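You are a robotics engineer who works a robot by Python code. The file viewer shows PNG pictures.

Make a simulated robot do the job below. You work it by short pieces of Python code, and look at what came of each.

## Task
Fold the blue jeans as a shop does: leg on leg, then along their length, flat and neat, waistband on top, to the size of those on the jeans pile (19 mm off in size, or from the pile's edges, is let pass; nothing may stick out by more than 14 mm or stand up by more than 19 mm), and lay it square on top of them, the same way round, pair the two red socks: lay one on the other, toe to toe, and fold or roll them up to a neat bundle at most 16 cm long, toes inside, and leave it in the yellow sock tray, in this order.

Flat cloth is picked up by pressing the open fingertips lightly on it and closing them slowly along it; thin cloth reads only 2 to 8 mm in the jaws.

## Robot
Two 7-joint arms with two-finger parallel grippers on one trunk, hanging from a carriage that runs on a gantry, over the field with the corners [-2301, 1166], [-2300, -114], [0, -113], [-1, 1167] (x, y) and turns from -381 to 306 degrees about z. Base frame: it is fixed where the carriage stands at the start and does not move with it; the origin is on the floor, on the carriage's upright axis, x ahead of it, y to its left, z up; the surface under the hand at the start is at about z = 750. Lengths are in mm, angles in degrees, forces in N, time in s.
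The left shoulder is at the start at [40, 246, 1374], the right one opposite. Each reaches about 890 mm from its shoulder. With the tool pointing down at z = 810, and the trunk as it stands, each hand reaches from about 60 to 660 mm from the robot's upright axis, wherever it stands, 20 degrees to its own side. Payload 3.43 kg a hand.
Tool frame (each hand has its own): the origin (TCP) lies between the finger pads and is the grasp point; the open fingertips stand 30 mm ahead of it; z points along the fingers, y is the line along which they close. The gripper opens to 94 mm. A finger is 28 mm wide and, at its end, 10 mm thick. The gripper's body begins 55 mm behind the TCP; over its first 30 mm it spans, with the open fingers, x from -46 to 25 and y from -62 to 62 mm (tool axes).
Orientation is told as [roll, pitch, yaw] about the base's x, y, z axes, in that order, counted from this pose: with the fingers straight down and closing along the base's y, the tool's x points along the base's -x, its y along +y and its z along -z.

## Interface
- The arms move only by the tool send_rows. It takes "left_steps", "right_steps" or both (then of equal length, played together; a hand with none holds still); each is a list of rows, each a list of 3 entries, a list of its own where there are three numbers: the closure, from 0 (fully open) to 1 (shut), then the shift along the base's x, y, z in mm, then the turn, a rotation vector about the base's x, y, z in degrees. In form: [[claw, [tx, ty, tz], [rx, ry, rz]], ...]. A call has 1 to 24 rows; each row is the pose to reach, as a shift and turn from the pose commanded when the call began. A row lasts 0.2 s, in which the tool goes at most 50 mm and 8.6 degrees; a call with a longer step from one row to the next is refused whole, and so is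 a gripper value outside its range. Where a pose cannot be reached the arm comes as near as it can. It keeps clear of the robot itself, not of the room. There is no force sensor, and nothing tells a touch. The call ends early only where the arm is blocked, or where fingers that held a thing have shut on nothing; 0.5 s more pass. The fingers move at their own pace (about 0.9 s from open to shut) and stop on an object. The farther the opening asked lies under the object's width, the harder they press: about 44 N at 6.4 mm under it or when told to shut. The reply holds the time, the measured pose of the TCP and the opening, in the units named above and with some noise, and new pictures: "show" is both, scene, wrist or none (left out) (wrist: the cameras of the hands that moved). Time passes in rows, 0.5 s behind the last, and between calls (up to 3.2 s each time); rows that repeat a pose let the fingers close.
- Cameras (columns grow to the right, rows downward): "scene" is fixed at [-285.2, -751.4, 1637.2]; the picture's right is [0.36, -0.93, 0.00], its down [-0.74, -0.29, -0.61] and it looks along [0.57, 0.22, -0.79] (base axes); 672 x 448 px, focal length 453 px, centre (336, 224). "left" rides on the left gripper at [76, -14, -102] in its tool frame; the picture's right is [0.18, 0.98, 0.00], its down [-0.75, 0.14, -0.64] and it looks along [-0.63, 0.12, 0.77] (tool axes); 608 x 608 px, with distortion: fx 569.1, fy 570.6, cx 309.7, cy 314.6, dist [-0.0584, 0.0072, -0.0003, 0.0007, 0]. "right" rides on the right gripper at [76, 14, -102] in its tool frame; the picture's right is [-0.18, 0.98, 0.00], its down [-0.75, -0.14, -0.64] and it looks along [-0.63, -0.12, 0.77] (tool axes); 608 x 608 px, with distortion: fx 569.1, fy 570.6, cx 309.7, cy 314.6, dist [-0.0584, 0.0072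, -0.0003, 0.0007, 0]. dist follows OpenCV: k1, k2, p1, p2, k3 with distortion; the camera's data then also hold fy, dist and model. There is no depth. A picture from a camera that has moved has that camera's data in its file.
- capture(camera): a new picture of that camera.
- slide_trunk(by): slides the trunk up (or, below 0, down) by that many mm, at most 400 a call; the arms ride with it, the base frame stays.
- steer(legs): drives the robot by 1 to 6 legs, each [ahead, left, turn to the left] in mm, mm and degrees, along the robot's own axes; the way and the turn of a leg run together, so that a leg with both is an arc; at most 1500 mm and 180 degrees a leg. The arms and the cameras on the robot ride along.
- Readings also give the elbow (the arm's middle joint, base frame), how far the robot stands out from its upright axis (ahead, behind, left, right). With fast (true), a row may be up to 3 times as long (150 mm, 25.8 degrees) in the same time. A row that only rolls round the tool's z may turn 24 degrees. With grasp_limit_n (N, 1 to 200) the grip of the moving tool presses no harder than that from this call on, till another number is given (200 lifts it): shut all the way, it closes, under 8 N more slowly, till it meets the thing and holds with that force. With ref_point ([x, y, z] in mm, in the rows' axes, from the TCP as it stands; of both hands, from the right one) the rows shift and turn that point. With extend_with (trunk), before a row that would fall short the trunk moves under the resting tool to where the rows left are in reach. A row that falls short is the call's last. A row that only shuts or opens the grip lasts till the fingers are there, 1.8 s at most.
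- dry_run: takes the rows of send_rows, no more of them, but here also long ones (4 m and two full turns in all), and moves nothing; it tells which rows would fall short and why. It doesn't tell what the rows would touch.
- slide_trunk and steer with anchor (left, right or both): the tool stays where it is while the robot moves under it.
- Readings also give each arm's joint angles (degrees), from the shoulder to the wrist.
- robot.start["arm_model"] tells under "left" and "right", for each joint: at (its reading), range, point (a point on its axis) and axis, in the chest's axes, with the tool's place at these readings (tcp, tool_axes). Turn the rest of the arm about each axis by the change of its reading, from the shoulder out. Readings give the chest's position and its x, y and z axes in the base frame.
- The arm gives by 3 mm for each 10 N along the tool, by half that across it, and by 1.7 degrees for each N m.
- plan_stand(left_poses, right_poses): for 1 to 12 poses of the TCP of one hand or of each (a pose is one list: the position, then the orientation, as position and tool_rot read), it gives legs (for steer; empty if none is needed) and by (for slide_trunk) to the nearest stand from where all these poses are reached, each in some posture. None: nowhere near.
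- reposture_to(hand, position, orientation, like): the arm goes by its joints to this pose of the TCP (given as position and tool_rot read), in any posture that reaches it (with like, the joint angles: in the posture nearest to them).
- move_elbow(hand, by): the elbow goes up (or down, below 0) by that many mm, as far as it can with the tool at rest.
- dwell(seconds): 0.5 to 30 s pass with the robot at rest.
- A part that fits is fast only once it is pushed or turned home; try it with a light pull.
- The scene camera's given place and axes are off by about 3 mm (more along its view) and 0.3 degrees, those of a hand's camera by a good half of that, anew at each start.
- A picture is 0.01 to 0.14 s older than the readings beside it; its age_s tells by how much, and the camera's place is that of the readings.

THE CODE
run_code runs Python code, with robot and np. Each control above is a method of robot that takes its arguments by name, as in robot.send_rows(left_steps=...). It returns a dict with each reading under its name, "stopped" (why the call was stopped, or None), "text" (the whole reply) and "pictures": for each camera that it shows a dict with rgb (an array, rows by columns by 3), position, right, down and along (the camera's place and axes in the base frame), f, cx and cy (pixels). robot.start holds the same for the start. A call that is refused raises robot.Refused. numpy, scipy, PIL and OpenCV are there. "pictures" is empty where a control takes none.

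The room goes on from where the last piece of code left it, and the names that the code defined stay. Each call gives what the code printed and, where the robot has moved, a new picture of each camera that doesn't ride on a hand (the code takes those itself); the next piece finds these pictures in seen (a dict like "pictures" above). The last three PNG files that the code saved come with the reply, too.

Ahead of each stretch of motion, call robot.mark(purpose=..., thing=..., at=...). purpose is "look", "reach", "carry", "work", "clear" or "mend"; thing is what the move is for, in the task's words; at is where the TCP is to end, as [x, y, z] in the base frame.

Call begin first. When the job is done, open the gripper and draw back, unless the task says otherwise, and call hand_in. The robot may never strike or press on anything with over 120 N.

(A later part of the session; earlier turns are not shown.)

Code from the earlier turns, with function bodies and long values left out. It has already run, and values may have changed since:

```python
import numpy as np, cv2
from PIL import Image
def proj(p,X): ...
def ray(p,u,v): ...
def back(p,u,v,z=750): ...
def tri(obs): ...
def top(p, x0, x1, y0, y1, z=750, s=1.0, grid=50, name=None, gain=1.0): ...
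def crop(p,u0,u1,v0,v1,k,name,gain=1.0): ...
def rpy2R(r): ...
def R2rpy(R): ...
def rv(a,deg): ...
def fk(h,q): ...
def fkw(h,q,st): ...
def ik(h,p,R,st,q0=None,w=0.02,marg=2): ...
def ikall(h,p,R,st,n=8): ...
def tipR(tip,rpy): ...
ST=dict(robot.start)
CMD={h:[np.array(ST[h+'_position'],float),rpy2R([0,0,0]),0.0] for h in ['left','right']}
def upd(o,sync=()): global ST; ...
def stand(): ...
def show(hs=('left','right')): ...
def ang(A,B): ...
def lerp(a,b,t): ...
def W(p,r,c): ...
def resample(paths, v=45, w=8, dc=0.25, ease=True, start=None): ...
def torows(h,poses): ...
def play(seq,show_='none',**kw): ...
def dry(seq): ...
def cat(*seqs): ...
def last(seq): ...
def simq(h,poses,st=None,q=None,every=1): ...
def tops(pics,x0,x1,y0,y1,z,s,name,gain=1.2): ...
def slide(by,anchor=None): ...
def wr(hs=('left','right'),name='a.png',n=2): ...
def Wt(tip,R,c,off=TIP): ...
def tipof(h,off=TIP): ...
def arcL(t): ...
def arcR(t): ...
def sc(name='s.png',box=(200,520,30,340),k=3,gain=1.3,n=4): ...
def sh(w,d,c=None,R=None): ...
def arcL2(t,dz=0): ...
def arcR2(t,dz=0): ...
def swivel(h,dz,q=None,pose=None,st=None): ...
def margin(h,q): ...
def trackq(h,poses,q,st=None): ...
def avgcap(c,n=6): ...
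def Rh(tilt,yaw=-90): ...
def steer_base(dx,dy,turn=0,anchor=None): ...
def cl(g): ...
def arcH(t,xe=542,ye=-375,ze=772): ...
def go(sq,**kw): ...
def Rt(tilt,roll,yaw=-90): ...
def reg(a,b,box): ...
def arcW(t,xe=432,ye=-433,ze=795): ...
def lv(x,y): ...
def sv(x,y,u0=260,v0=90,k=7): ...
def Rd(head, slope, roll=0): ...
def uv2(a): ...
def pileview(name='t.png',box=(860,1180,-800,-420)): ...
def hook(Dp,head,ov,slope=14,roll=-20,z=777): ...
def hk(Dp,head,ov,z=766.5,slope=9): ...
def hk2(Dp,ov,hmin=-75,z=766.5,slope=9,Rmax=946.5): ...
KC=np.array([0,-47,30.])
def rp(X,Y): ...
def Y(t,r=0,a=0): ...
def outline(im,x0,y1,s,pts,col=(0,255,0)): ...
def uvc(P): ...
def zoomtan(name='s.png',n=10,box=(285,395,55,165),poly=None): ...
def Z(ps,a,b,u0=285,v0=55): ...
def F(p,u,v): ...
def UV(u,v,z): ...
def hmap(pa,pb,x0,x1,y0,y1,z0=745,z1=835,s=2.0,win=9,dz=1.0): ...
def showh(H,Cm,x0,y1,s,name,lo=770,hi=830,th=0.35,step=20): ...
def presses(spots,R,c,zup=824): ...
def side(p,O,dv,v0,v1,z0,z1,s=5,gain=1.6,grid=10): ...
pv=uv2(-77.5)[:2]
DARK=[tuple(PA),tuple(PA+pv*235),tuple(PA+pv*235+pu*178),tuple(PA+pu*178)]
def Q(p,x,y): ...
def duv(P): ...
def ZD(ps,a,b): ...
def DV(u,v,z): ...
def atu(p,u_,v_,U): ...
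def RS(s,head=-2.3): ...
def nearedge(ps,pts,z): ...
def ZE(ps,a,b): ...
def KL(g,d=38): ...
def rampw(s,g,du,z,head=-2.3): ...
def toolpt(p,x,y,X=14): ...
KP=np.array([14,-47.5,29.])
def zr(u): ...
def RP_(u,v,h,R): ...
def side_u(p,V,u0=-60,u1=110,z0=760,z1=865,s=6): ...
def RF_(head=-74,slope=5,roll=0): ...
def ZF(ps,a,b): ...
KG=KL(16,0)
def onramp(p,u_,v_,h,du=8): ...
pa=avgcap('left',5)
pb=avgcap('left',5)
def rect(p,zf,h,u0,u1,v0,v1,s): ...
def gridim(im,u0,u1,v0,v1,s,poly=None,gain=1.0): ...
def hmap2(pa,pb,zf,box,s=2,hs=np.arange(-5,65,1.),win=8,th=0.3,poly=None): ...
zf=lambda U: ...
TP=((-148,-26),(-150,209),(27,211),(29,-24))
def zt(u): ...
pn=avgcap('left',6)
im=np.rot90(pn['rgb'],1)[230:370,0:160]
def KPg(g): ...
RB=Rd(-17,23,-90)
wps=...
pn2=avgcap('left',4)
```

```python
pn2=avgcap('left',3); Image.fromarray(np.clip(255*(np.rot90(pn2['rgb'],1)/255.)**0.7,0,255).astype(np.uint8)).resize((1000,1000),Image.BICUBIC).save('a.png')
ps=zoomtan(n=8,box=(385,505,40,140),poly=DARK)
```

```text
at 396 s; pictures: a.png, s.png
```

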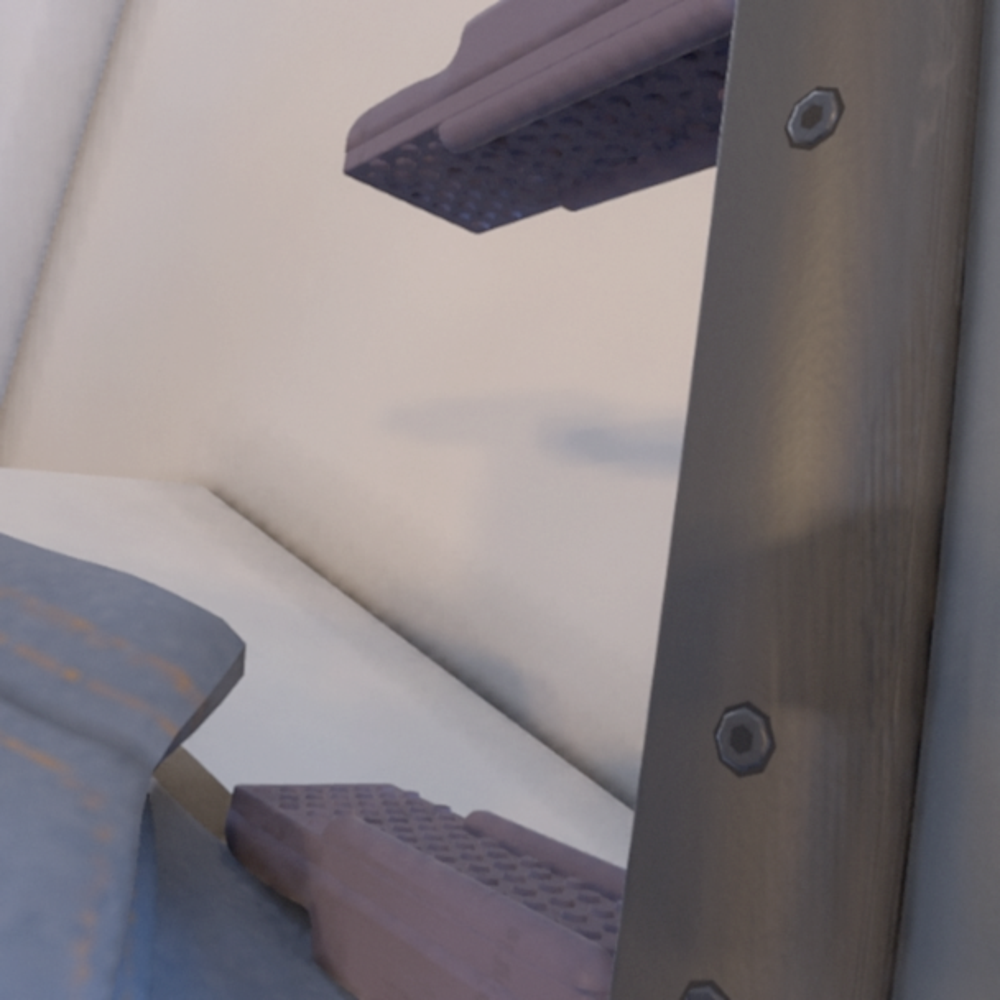

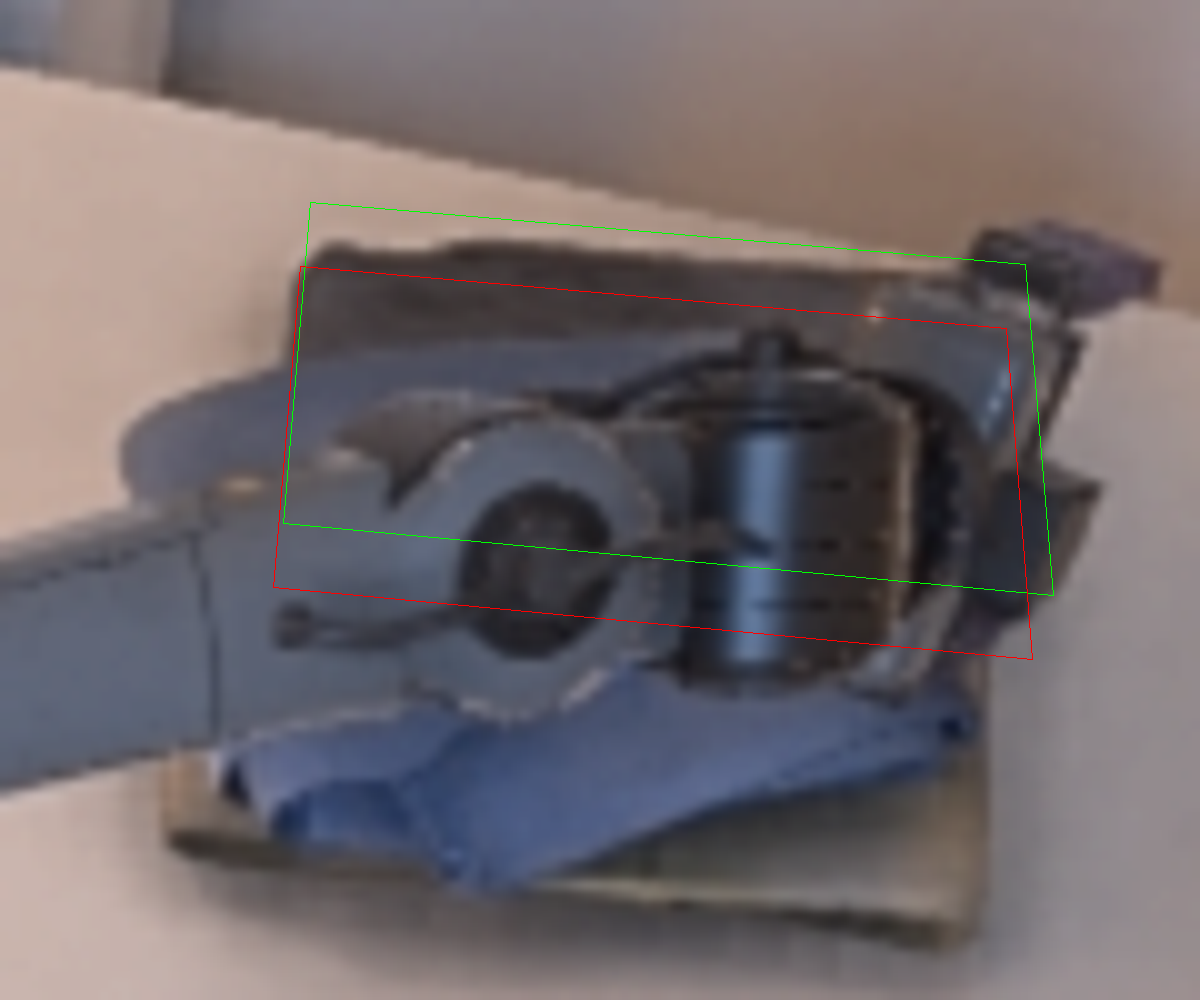

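```python
robot.mark(purpose='mend',thing='blue jeans',at=[845,-758,852])
wps=[Wt(DV(-76,190,803.8-34*.175),RB,0,KP)]
o=go(resample({'left':wps},v=6)); show(['left']); print(duv(tipof('left',KP)))
pn2=avgcap('left',2); Image.fromarray(np.clip(255*(np.rot90(pn2['rgb'],1)/255.)**0.7,0,255).astype(np.uint8)).resize((1000,1000),Image.BICUBIC).save('a.png')
ps=zoomtan(n=4,box=(385,505,40,140),poly=DARK)
```

```text
dry 7 every row is in reach
t 397.2 stopped None stand [ 6.000e-01 -1.102e+02  9.593e+02 -1.008e+02]
  left [858.3, -758.4, 853.2] [67.1, 0.2, -107.3] gap 93.3 err [1.2 0.6 0.3] q [66.4, 67.7, -44.4, 34.3, -12.8, -51.7, -11.0] el [507.0, -396.0, 920.0]
[-74.4 189.7 798.2]
at 398 s; pictures: scene, a.png, s.png
```

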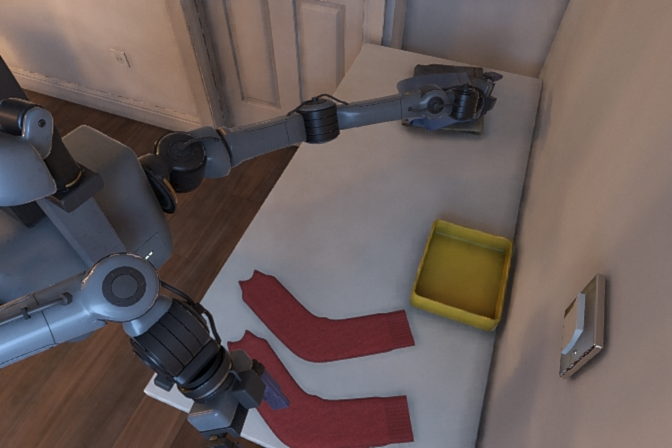

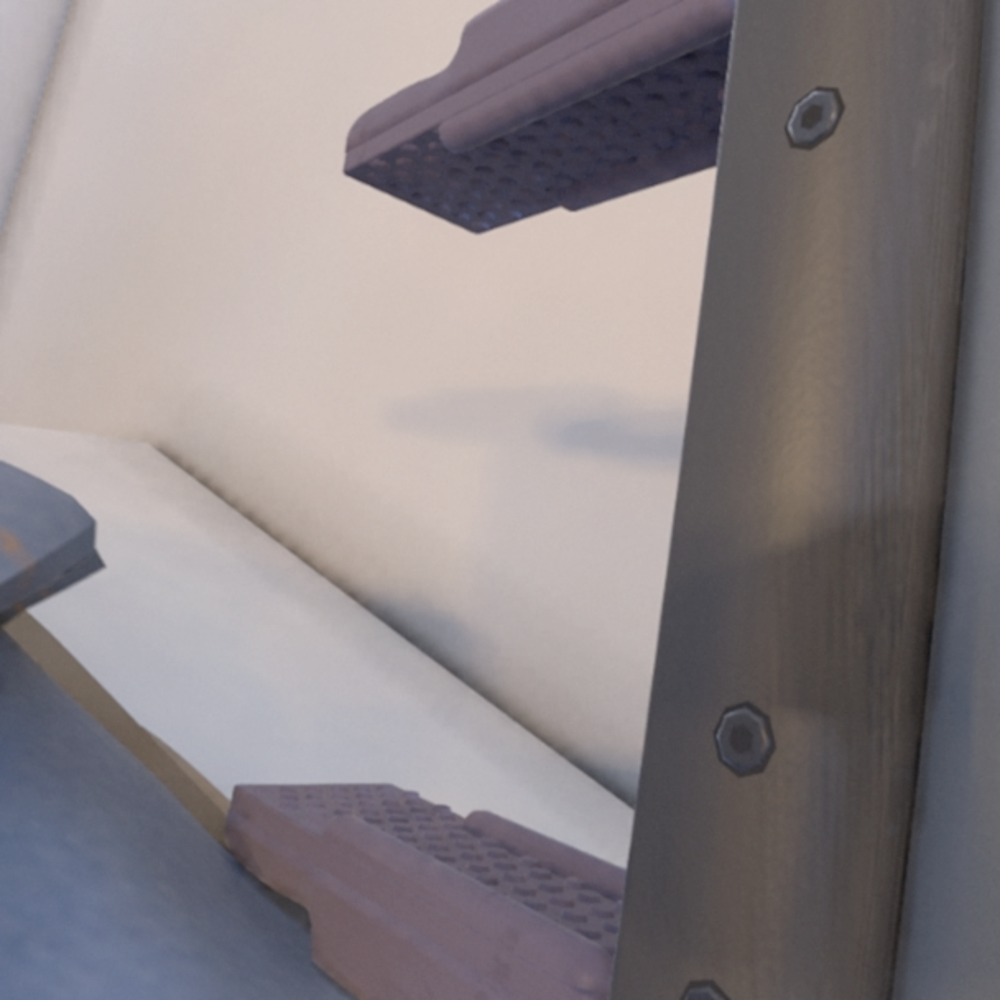

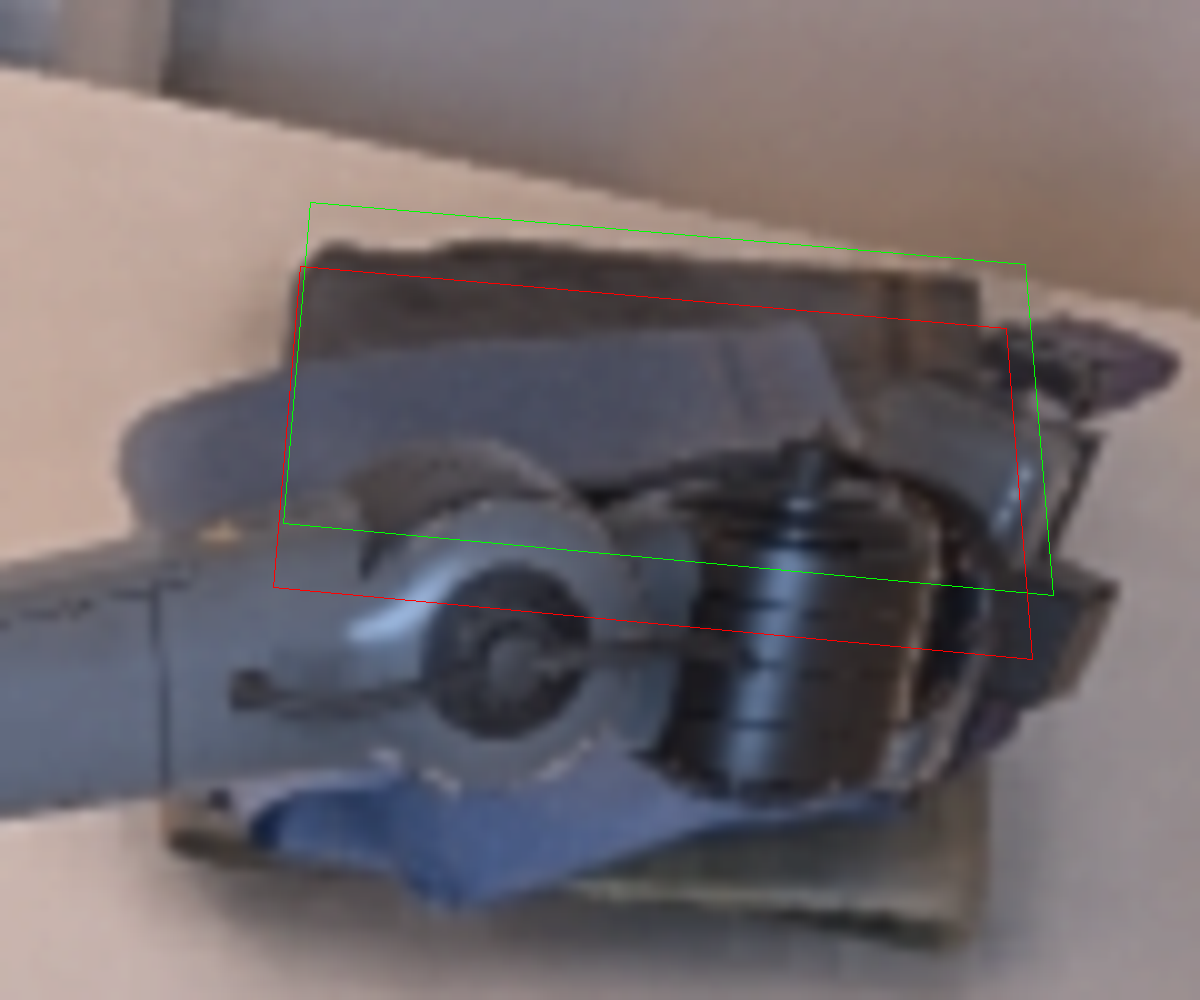

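```python
import linecache
ps=zoomtan('s.png',10,box=(385,505,40,140),poly=DARK)
pl=wr(('left',),'a.png',3)[0]
Image.fromarray(ps['rgb']).resize((1344,896),Image.BICUBIC).save('b.png')
```

```text
at 398 s; pictures: s.png, a.png, b.png
```

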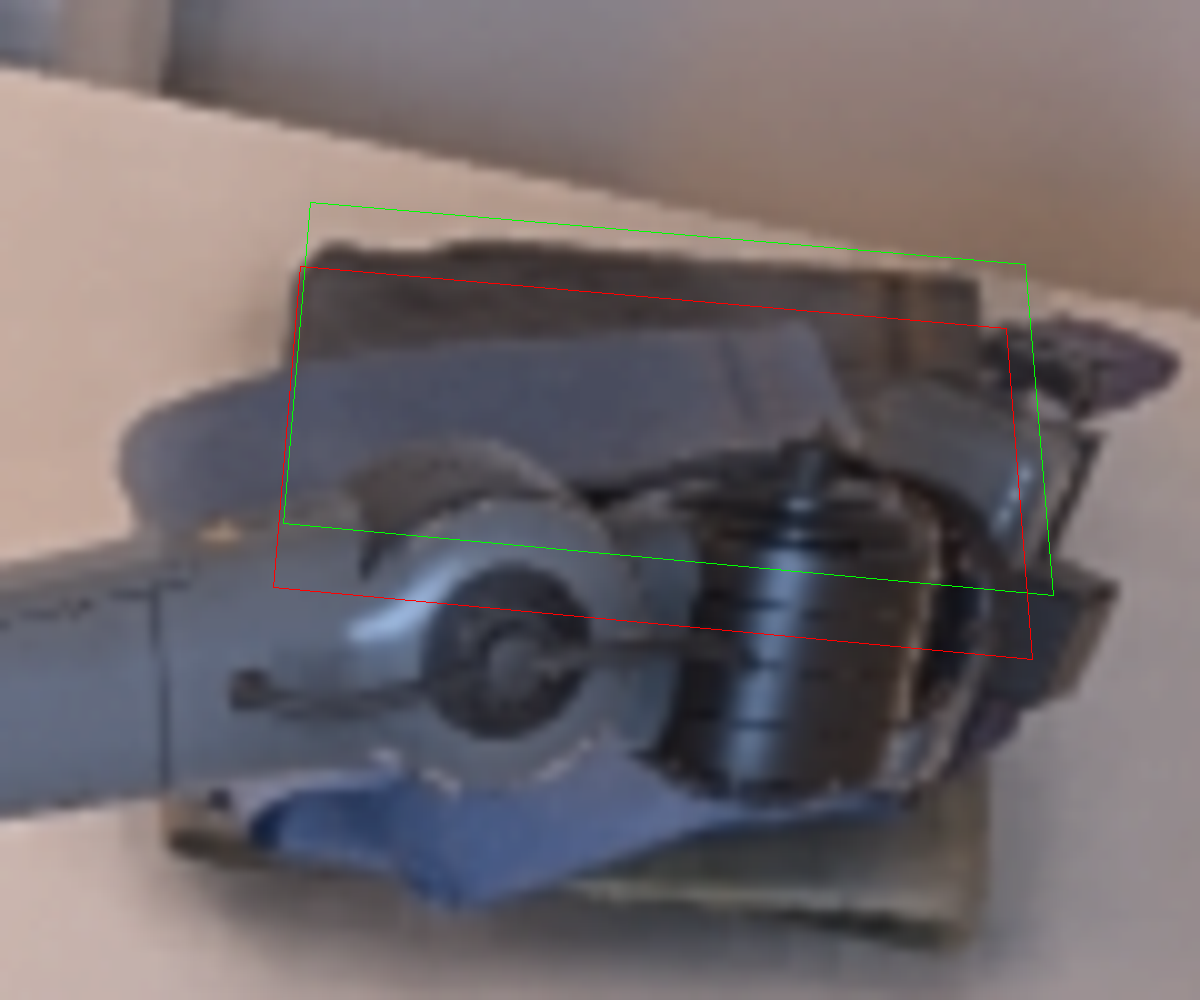

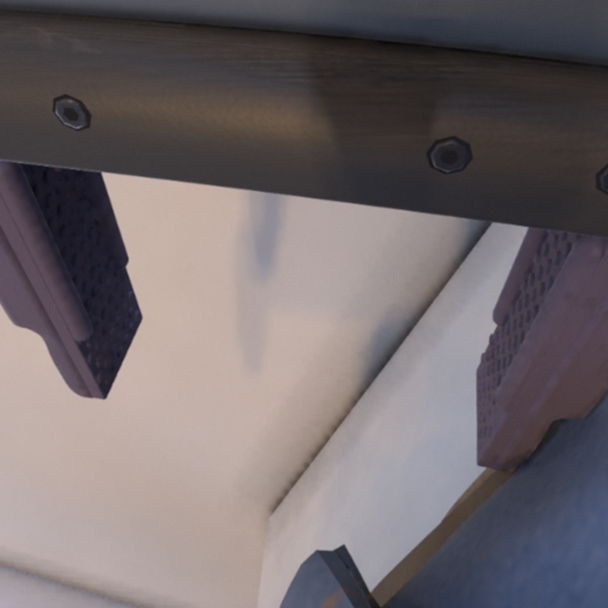

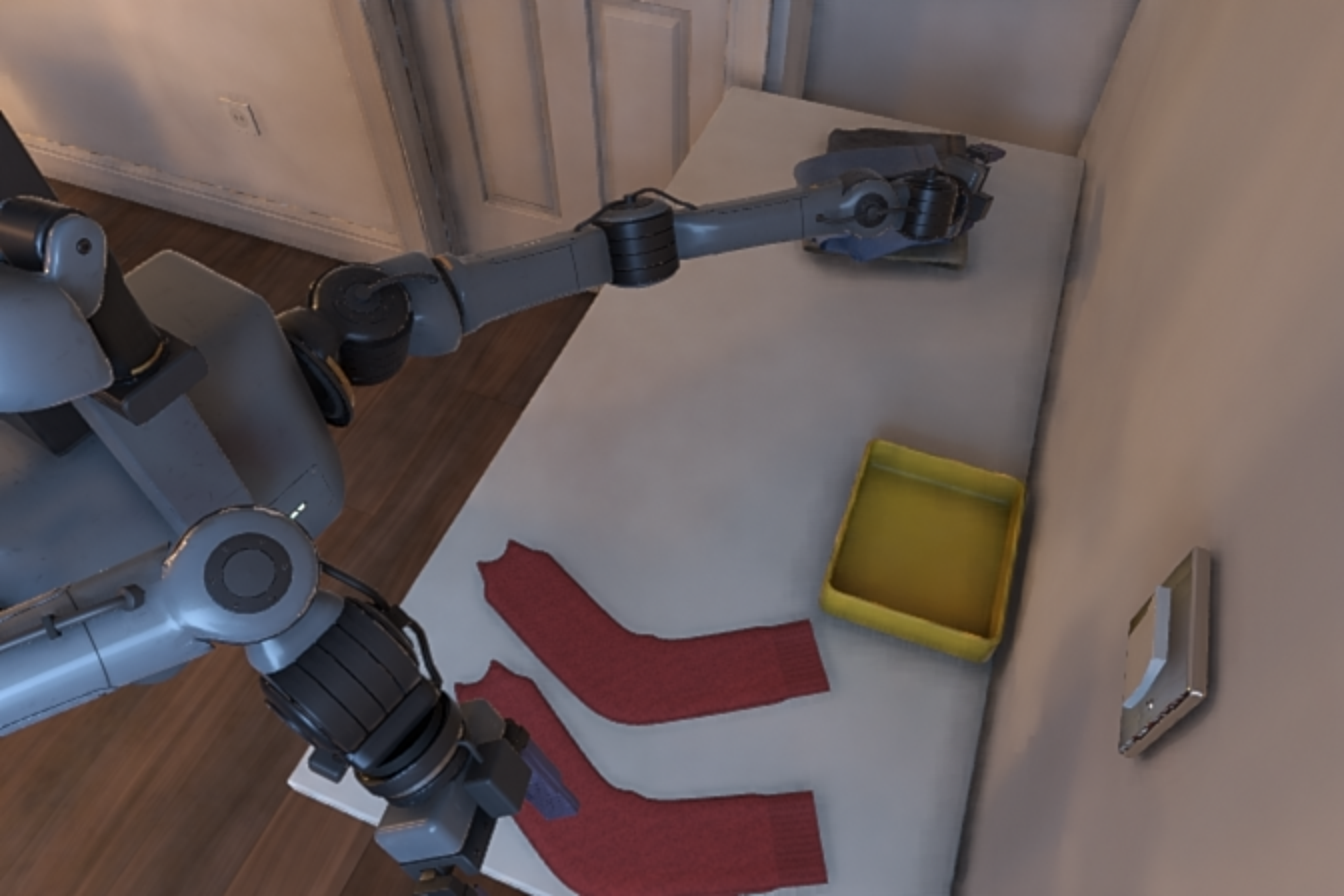

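```python
robot.mark(purpose='mend',thing='blue jeans',at=[800,-615,1000])
c=CMD['left']
sq=resample({'left':[sh(c,(-6,0,28)),W((820,-735,915),Rd(-22,18,-90),0),W((775,-650,955),Rd(-45,25,-50),0),W((805,-600,1000),Rd(-42,52,0),0)]},v=[25,45,45,45])
simq('left',sq['left'],every=3)
go(sq);show(('left',))
pT=avgcap('left',4)
ps=zoomtan('s.png',10,box=(385,505,40,140),poly=DARK)
Image.fromarray(pT['rgb'][::-1,::-1]).resize((1216,1216),Image.BICUBIC).save('a.png')
box=(-220,120,-100,280)
Image.fromarray(gridim(rect(pT,zf,14,*box,3).astype(float),*box,3,TP,1.3)).save('b.png')
```

```text
left 0 [ 854. -759.  865.] 0.0 0.0 [ 67.  68. -44.  36. -14. -53. -11.] [ 509. -395.  924.]
left 3 [ 812. -720.  922.] 0.0 0.0 [ 55.  88. -42.  67. -33. -53.   7.] [ 558. -301.  958.]
left 6 [ 792. -682.  940.] 0.0 0.0 [ 53. 101. -46.  80. -40. -39.   0.] [ 570. -237. 1003.]
left 9 [ 777. -647.  958.] 0.0 0.0 [ 52. 111. -45.  85. -45. -23. -15.] [ 566. -194. 1037.]
left 12 [ 790. -625.  977.] 0.0 0.0 [ 37. 111. -27.  73. -59.  -9. -37.] [ 558. -213. 1064.]
left 15 [ 803. -604.  997.] 0.0 0.0 [ 10. 120. -15.  58. -65.  11. -57.] [ 527. -254. 1124.]
left 16 [ 805. -600. 1000.] 0.0 0.0 [  6. 121. -14.  55. -65.  15. -60.] [ 520. -264. 1132.]
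dry 17 every row is in reach
t 401.6 stopped None stand [-1.000e-01 -1.102e+02  9.600e+02 -1.008e+02]
  left [805.1, -599.8, 1000.1] [-0.5, 37.8, 137.9] gap 93.9 err [0.1 0.2 0.1] q [4.8, 120.6, -12.1, 54.0, -67.0, 13.1, -61.7] el [521.0, -267.0, 1129.0]
at 402 s; pictures: scene, s.png, a.png, b.png
```

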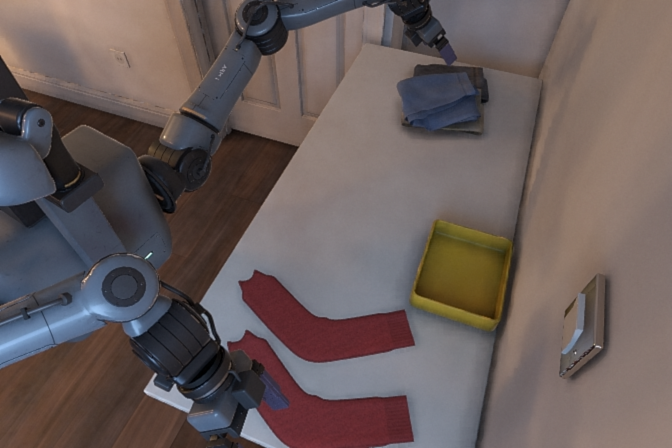

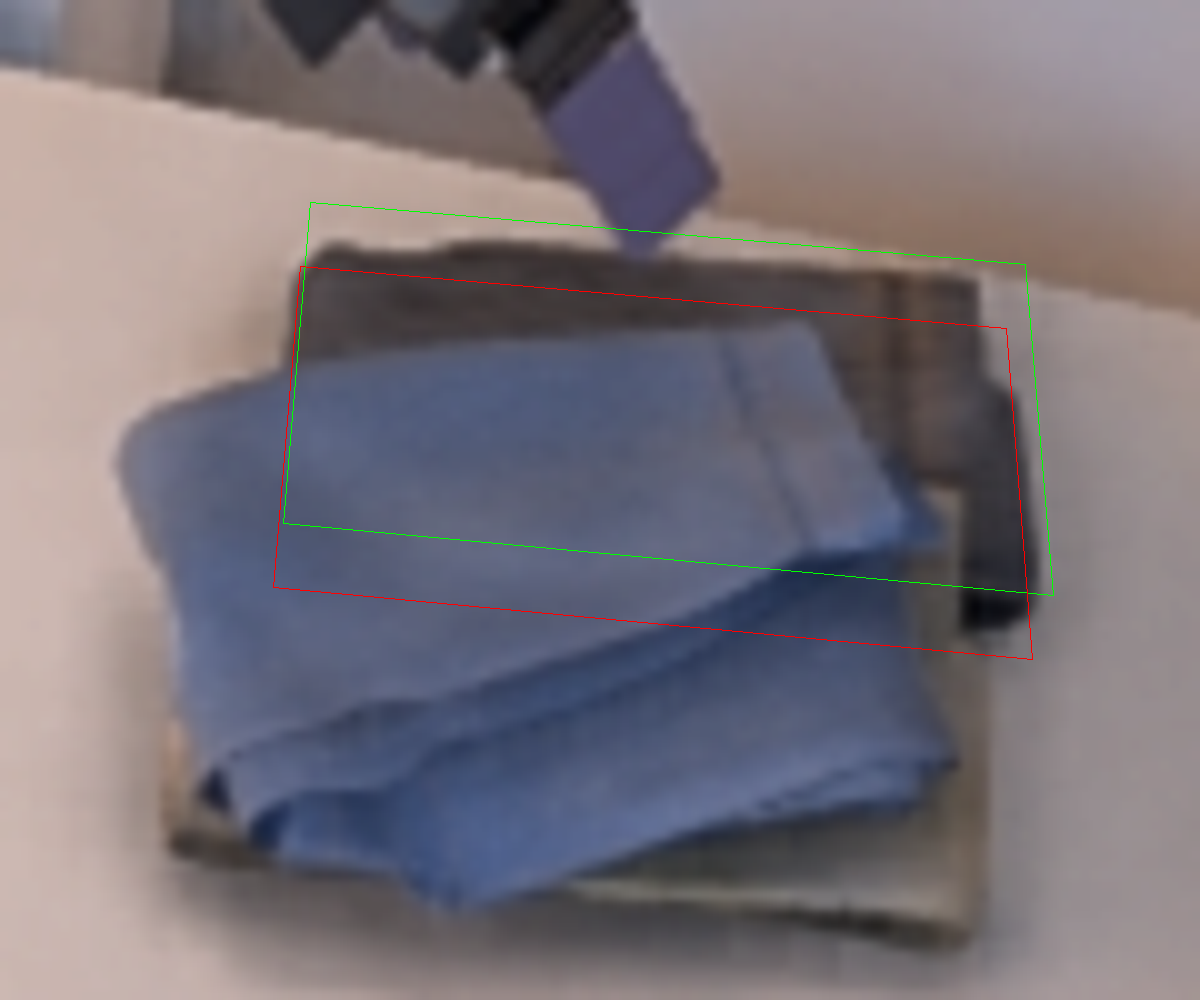

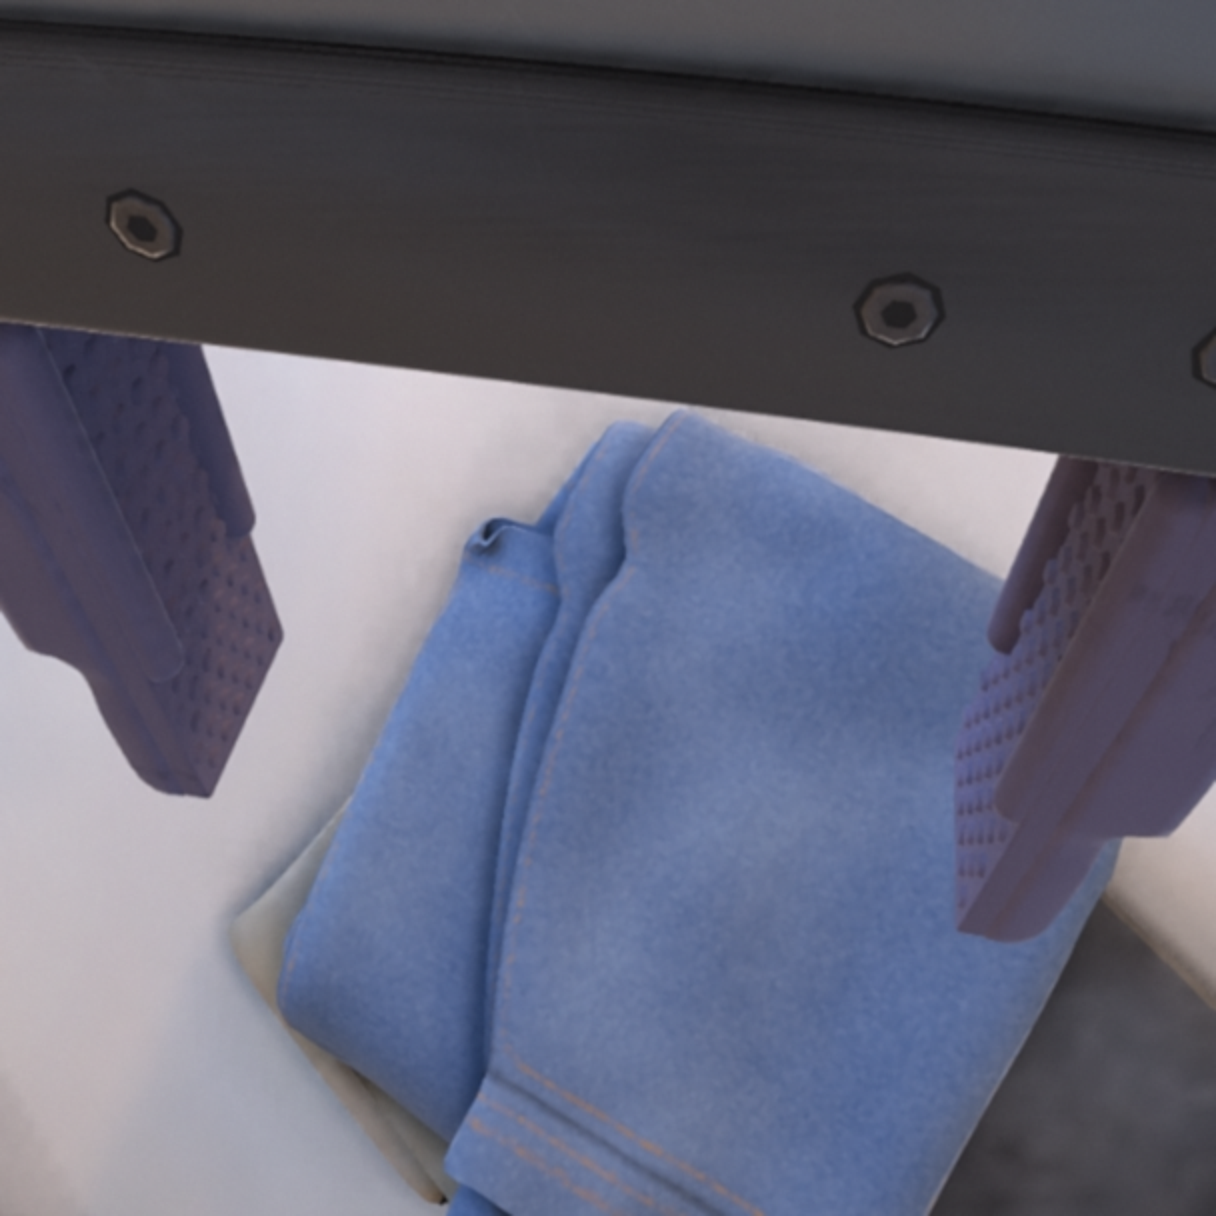

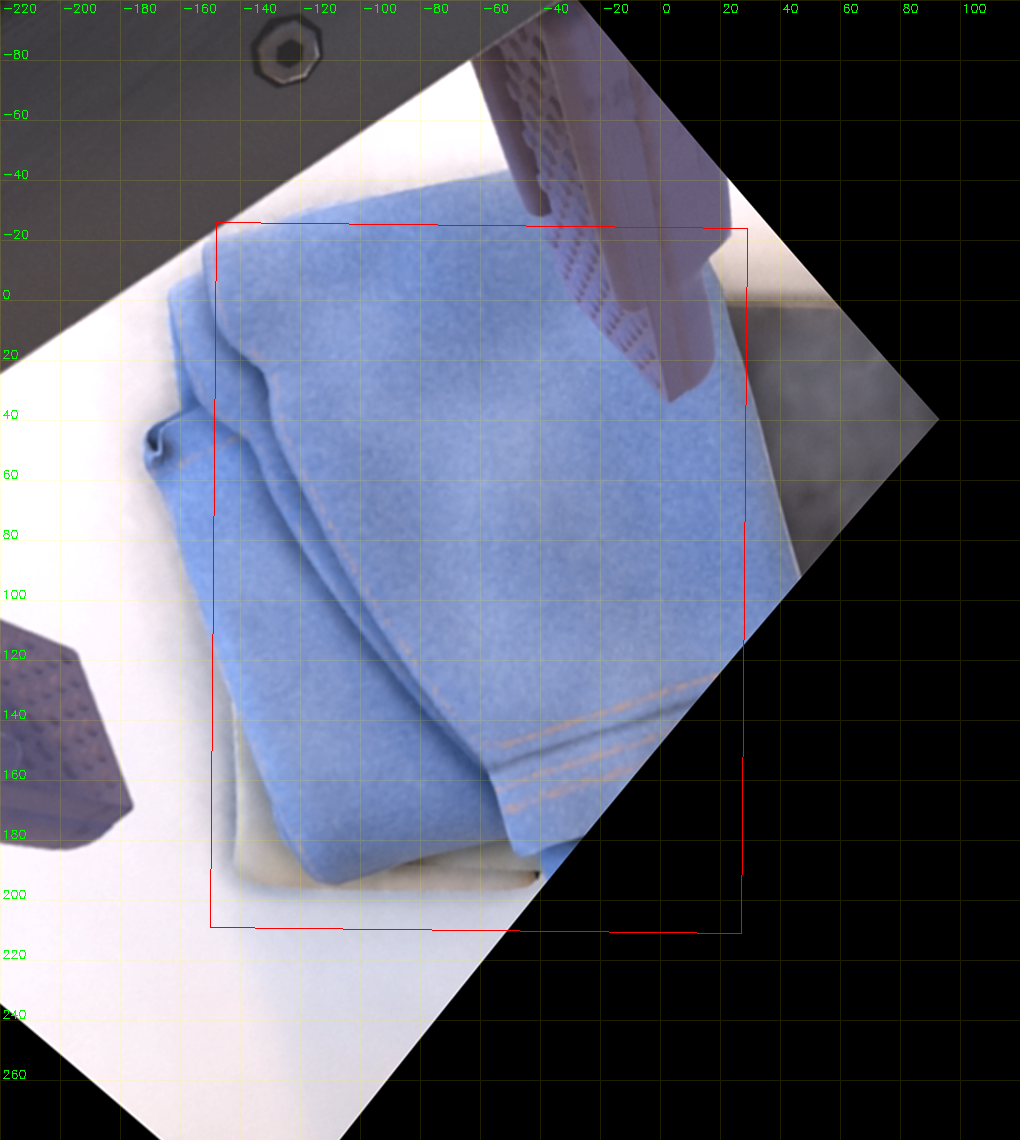

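```python
ks=sorted([k for k in linecache.cache if k.startswith('code')],key=lambda k:int(k[4:]) if k[4:].isdigit() else 0)
print(ks[-5:])
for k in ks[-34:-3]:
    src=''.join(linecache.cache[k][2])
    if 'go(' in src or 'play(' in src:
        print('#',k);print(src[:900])
print(duv(pT['position']))
box=(-220,120,-100,280)
Image.fromarray(gridim(rect(pT,zf,0,*box,3).astype(float),*box,3,TP,1.1)).save('b.png')
```

```text
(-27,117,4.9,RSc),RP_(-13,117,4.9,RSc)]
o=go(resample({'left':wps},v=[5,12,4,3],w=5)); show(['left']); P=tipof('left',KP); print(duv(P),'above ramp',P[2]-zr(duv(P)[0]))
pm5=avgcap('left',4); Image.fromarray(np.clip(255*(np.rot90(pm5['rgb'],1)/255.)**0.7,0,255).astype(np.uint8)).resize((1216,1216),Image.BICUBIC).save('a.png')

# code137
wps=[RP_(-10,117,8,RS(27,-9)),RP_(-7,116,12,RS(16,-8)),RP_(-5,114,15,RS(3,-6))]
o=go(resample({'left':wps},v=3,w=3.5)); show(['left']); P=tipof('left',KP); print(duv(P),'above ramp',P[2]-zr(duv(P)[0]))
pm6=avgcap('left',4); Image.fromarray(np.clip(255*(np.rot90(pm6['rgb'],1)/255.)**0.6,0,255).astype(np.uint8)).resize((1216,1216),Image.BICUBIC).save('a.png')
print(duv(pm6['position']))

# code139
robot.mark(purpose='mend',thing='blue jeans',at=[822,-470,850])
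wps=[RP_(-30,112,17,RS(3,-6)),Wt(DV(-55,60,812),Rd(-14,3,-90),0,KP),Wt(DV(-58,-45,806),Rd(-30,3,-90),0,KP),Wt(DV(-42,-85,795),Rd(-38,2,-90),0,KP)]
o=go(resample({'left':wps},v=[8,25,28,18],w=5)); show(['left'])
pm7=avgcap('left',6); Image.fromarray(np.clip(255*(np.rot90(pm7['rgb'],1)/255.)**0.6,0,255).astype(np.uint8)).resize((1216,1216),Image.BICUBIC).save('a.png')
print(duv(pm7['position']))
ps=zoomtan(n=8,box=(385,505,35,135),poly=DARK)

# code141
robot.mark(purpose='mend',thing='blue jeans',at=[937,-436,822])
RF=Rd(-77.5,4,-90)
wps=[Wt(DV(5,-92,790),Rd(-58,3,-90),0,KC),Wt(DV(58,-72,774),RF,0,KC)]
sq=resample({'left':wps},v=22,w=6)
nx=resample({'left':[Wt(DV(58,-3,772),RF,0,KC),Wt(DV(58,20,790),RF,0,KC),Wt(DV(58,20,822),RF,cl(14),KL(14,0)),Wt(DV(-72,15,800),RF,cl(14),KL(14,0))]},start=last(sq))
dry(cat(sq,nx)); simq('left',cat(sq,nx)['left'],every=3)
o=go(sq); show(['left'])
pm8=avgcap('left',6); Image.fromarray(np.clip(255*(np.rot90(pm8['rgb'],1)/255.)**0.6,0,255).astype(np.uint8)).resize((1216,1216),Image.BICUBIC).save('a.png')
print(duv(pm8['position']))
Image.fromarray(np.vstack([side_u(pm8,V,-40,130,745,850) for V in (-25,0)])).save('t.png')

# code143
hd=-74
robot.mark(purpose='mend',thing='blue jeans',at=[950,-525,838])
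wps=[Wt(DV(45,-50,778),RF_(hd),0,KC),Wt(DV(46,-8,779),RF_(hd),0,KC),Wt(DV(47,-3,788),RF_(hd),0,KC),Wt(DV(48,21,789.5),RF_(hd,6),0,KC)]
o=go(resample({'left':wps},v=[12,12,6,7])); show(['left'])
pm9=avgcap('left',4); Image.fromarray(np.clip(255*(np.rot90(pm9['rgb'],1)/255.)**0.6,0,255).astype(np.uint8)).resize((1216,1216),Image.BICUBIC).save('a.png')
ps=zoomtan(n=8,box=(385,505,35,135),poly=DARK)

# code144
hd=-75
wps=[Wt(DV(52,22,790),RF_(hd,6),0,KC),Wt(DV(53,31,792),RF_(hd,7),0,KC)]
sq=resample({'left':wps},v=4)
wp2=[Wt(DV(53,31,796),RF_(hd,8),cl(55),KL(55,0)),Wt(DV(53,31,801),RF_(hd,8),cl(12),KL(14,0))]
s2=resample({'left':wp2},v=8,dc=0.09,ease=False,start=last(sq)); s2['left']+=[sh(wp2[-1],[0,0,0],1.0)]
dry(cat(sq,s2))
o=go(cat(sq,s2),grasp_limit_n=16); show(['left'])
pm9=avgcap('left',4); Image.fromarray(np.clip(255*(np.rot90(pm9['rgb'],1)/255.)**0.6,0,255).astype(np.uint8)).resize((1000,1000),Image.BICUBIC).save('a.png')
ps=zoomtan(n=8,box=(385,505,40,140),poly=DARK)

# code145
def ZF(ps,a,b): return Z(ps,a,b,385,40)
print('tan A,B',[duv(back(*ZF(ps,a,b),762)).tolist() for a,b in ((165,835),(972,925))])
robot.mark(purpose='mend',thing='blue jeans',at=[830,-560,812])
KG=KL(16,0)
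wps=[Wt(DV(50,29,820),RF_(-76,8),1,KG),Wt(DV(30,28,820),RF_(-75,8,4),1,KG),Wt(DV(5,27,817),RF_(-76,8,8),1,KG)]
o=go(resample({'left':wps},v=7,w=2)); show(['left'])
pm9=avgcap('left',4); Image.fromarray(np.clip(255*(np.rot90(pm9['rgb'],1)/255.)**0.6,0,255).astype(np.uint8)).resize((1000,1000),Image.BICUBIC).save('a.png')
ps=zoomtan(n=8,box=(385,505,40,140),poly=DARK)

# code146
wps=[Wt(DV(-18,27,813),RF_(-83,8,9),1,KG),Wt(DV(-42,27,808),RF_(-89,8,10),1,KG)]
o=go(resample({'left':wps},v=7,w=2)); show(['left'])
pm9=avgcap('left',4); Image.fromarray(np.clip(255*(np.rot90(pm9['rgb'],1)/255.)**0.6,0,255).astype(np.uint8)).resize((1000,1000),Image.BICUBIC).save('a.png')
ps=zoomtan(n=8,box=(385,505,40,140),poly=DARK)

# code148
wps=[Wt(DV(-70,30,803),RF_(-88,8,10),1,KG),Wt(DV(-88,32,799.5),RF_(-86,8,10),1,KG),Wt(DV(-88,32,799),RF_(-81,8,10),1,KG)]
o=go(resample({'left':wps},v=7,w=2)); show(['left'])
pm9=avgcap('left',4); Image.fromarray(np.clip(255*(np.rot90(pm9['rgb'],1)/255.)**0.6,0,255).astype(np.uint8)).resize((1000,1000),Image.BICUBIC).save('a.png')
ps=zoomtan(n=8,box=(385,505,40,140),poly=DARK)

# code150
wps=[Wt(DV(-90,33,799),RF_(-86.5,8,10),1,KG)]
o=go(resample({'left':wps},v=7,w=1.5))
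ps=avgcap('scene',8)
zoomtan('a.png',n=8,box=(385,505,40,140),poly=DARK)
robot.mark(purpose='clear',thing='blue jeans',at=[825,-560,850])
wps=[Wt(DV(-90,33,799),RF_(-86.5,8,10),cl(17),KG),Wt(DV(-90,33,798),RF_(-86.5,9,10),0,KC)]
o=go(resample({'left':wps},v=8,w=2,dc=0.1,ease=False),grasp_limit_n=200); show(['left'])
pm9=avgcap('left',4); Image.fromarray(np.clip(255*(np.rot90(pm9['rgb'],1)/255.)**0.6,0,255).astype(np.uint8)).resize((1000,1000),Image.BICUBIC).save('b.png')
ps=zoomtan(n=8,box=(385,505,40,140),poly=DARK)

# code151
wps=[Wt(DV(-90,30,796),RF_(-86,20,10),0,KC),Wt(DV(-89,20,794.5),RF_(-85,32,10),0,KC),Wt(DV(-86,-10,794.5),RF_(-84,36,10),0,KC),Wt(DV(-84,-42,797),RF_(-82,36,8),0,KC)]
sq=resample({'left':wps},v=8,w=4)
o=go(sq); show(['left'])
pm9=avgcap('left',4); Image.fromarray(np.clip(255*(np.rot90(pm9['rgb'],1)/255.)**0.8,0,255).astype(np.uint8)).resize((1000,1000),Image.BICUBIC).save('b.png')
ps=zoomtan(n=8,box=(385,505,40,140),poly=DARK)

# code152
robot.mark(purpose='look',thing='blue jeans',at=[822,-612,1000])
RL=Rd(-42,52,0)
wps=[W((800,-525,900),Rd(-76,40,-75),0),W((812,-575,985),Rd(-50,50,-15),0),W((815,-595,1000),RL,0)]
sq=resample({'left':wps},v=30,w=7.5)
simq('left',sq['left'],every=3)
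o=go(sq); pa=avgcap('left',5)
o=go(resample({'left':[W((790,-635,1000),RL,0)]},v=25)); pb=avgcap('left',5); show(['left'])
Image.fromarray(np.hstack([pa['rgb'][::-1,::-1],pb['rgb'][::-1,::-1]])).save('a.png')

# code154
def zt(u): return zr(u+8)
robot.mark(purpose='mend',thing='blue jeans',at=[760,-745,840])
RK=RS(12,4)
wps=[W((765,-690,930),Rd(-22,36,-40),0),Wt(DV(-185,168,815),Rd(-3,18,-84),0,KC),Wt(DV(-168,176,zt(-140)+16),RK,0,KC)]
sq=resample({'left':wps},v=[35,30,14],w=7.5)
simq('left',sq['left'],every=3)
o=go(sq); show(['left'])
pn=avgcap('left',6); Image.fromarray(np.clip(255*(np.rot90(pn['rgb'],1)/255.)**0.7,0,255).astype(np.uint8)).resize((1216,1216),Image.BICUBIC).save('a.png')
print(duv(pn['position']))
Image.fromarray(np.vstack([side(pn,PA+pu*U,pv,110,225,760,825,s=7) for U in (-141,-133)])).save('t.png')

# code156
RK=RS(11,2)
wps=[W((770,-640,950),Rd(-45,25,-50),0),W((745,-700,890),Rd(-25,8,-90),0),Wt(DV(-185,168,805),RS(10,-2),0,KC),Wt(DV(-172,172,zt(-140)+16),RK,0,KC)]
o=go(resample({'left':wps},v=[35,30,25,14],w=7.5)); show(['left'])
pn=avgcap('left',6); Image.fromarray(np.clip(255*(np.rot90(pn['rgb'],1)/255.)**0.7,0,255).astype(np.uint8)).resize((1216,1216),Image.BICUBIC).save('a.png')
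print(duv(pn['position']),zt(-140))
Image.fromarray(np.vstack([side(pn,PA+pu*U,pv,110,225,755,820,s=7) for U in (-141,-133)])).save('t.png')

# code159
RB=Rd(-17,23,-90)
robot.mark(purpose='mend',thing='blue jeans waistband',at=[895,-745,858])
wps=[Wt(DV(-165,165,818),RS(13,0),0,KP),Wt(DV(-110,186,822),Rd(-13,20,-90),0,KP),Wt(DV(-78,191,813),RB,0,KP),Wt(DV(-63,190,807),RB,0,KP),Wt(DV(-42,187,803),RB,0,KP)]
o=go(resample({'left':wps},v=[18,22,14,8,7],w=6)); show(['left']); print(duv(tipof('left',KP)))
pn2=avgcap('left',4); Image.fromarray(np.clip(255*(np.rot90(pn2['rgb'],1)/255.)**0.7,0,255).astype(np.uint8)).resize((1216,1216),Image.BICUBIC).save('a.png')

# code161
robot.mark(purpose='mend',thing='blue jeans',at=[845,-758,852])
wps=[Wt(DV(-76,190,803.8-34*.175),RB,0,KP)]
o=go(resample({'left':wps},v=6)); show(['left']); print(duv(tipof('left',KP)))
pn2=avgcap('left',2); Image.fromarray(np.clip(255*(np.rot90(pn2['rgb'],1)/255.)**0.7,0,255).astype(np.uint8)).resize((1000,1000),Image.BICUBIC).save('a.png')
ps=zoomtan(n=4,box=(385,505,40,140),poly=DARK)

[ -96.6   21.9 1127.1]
at 402 s; pictures: b.png
```

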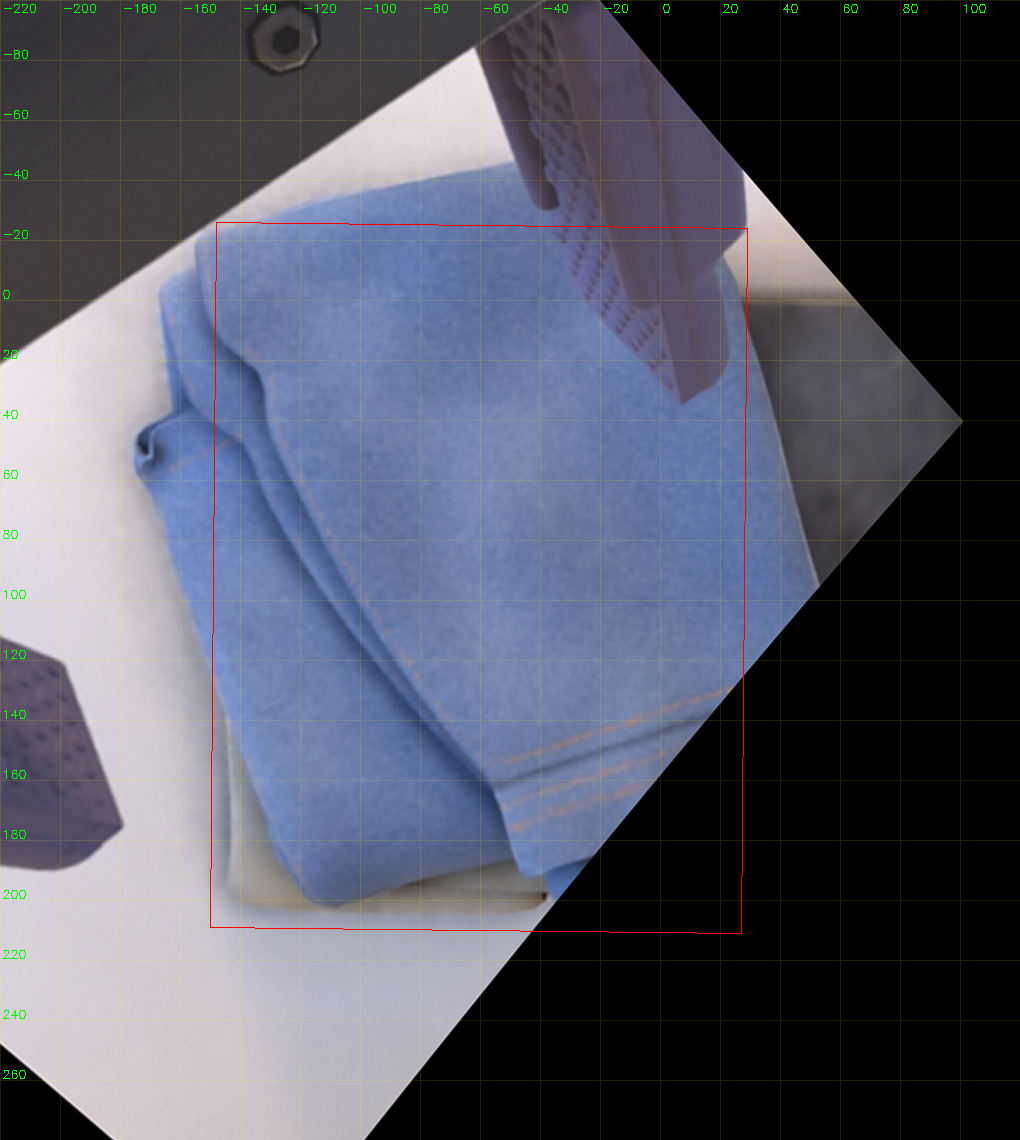

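```python
robot.mark(purpose='mend',thing='blue jeans',at=[835,-440,835])
RA=RF_(-64,6,10)
wps=[W((803,-560,985),Rd(-50,50,-15),0),W((805,-470,905),Rd(-64,30,-75),0),Wt(DV(-40,-105,800),RF_(-64,10,10),0,KC),Wt(DV(-31,-80,787),RA,0,KC)]
sq=resample({'left':wps},v=[35,35,30,14],w=7.5)
nx=resample({'left':[Wt(DV(-20,-30,786),RA,0,KC),Wt(DV(-20,-30,808),RA,0,KC),Wt(DV(-16,-14,809),RA,0,KC),Wt(DV(-16,-14,815),RA,1,KG),Wt(DV(14,26,820),RF_(-90,8,10),1,KG)]},start=last(sq))
simq('left',cat(sq,nx)['left'],every=3); dry(cat(sq,nx))
print([duv(w[0]+w[1]@KC).tolist() for w in sq['left']])
```

```text
left 0 [ 804. -586.  995.] 0.0 0.0 [ 15. 119. -16.  59. -68.  10. -60.] [ 533. -241. 1117.]
left 3 [ 804. -535.  962.] 0.0 0.0 [ 55. 119. -44.  75. -63.   6. -44.] [ 555. -149. 1062.]
left 6 [ 804. -499.  930.] 0.0 0.0 [ 78. 126. -64.  86. -53.   5. -28.] [ 551.  -84. 1011.]
left 9 [ 808. -463.  894.] 0.0 0.0 [ 97. 136. -80.  94. -40.   2. -19.] [530. -29. 940.]
left 12 [ 825. -440.  846.] 0.0 0.0 [115. 145. -97.  95. -19.   6. -31.] [495.  -9. 846.]
left 15 [ 844. -473.  835.] 0.0 0.0 [ 120.  140. -102.   88.  -15.    8.  -33.] [511. -42. 835.]
left 18 [ 866. -514.  847.] 0.0 0.0 [ 122.  132. -104.   80.  -14.    8.  -33.] [534. -81. 847.]
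left 21 [ 869. -510.  825.] 0.0 0.0 [ 123.  132. -107.   78.  -13.   10.  -34.] [532. -83. 840.]
left 24 [ 912. -536.  832.] 0.0 0.0 [ 115.  107. -113.   33.  -17.   53.  -31.] [ 572. -202.  920.]
left 25 [ 919. -540.  833.] 1.3 0.3 [ 137.   99. -145.   16.   -3.   66.  -18.] [ 566. -256.  919.]
dry 26 left hand would fall short: row 24 (row 24: the arm is stretched; short by 3.0 mm and 1.0 degrees; the last pose is in reach with the trunk moved by -50.0 mm; with extend_with the robot looks for a place from which the rows are in reach)
[[-56.4, 5.2, 968.4], [-54.9, -21.2, 952.6], [-55.6, -32.8, 937.3], [-56.7, -43.9, 922.4], [-58.0, -54.5, 907.9], [-59.6, -64.5, 893.8], [-61.4, -74.0, 880.3], [-63.2, -83.1, 867.4], [-65.0, -91.7, 855.1], [-60.6, -96.7, 839.9], [-52.5, -99.9, 823.4], [-44.3, -103.2, 807.7], [-37.8, -98.9, 796.8], [-33.3, -86.3, 790.2], [-31.0, -80.0, 787.0]]
at 402 s; pictures: scene
```

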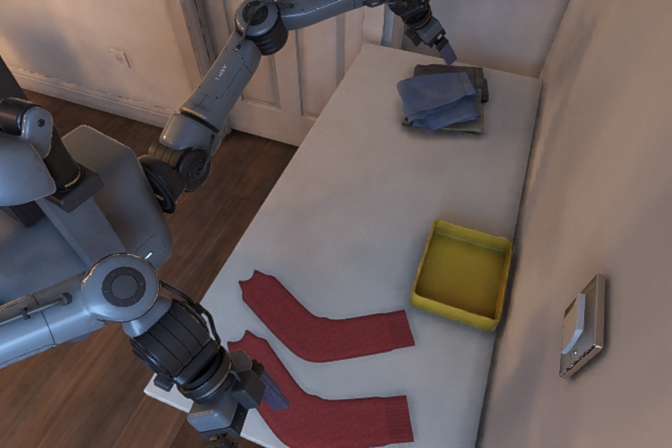

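```python
RA=RF_(-57,6,10)
wps=[W((803,-560,985),Rd(-50,50,-15),0),W((805,-470,905),Rd(-57,30,-75),0),Wt(DV(-50,-105,800),RF_(-57,10,10),0,KC),Wt(DV(-40,-78,787),RA,0,KC)]
sq=resample({'left':wps},v=[35,35,30,14],w=7.5)
nx=resample({'left':[Wt(DV(-24,-34,786),RA,0,KC),Wt(DV(-24,-34,808),RA,0,KC),Wt(DV(-18,-14,809),RA,0,KC),Wt(DV(-18,-14,815),RA,1,KG),Wt(DV(12,26,820),RF_(-82,8,10),1,KG)]},start=last(sq))
dry(cat(sq,nx))
go(sq);show(('left',))
pm=avgcap('left',6); Image.fromarray(np.clip(255*(np.rot90(pm['rgb'],1)/255.)**0.6,0,255).astype(np.uint8)).resize((1216,1216),Image.BICUBIC).save('a.png')
print(duv(pm['position']))
Image.fromarray(np.vstack([side_u(pm,V,-120,60,760,850) for V in (-50,-25)])).save('t.png')
```

```text
dry 27 every row is in reach
dry 16 every row is in reach
t 405.2 stopped None stand [   0.  -110.   960.4 -100.8]
  left [824.7, -459.4, 833.9] [87.1, 9.2, -146.7] gap 93.9 err [ 0.5  0.1 -0.7] q [115.8, 143.8, -105.3, 97.2, -5.5, -2.2, -29.5] el [497.0, -15.0, 842.0]
[ -21.4 -224.6  836.3]
at 405 s; pictures: scene, a.png, t.png
```

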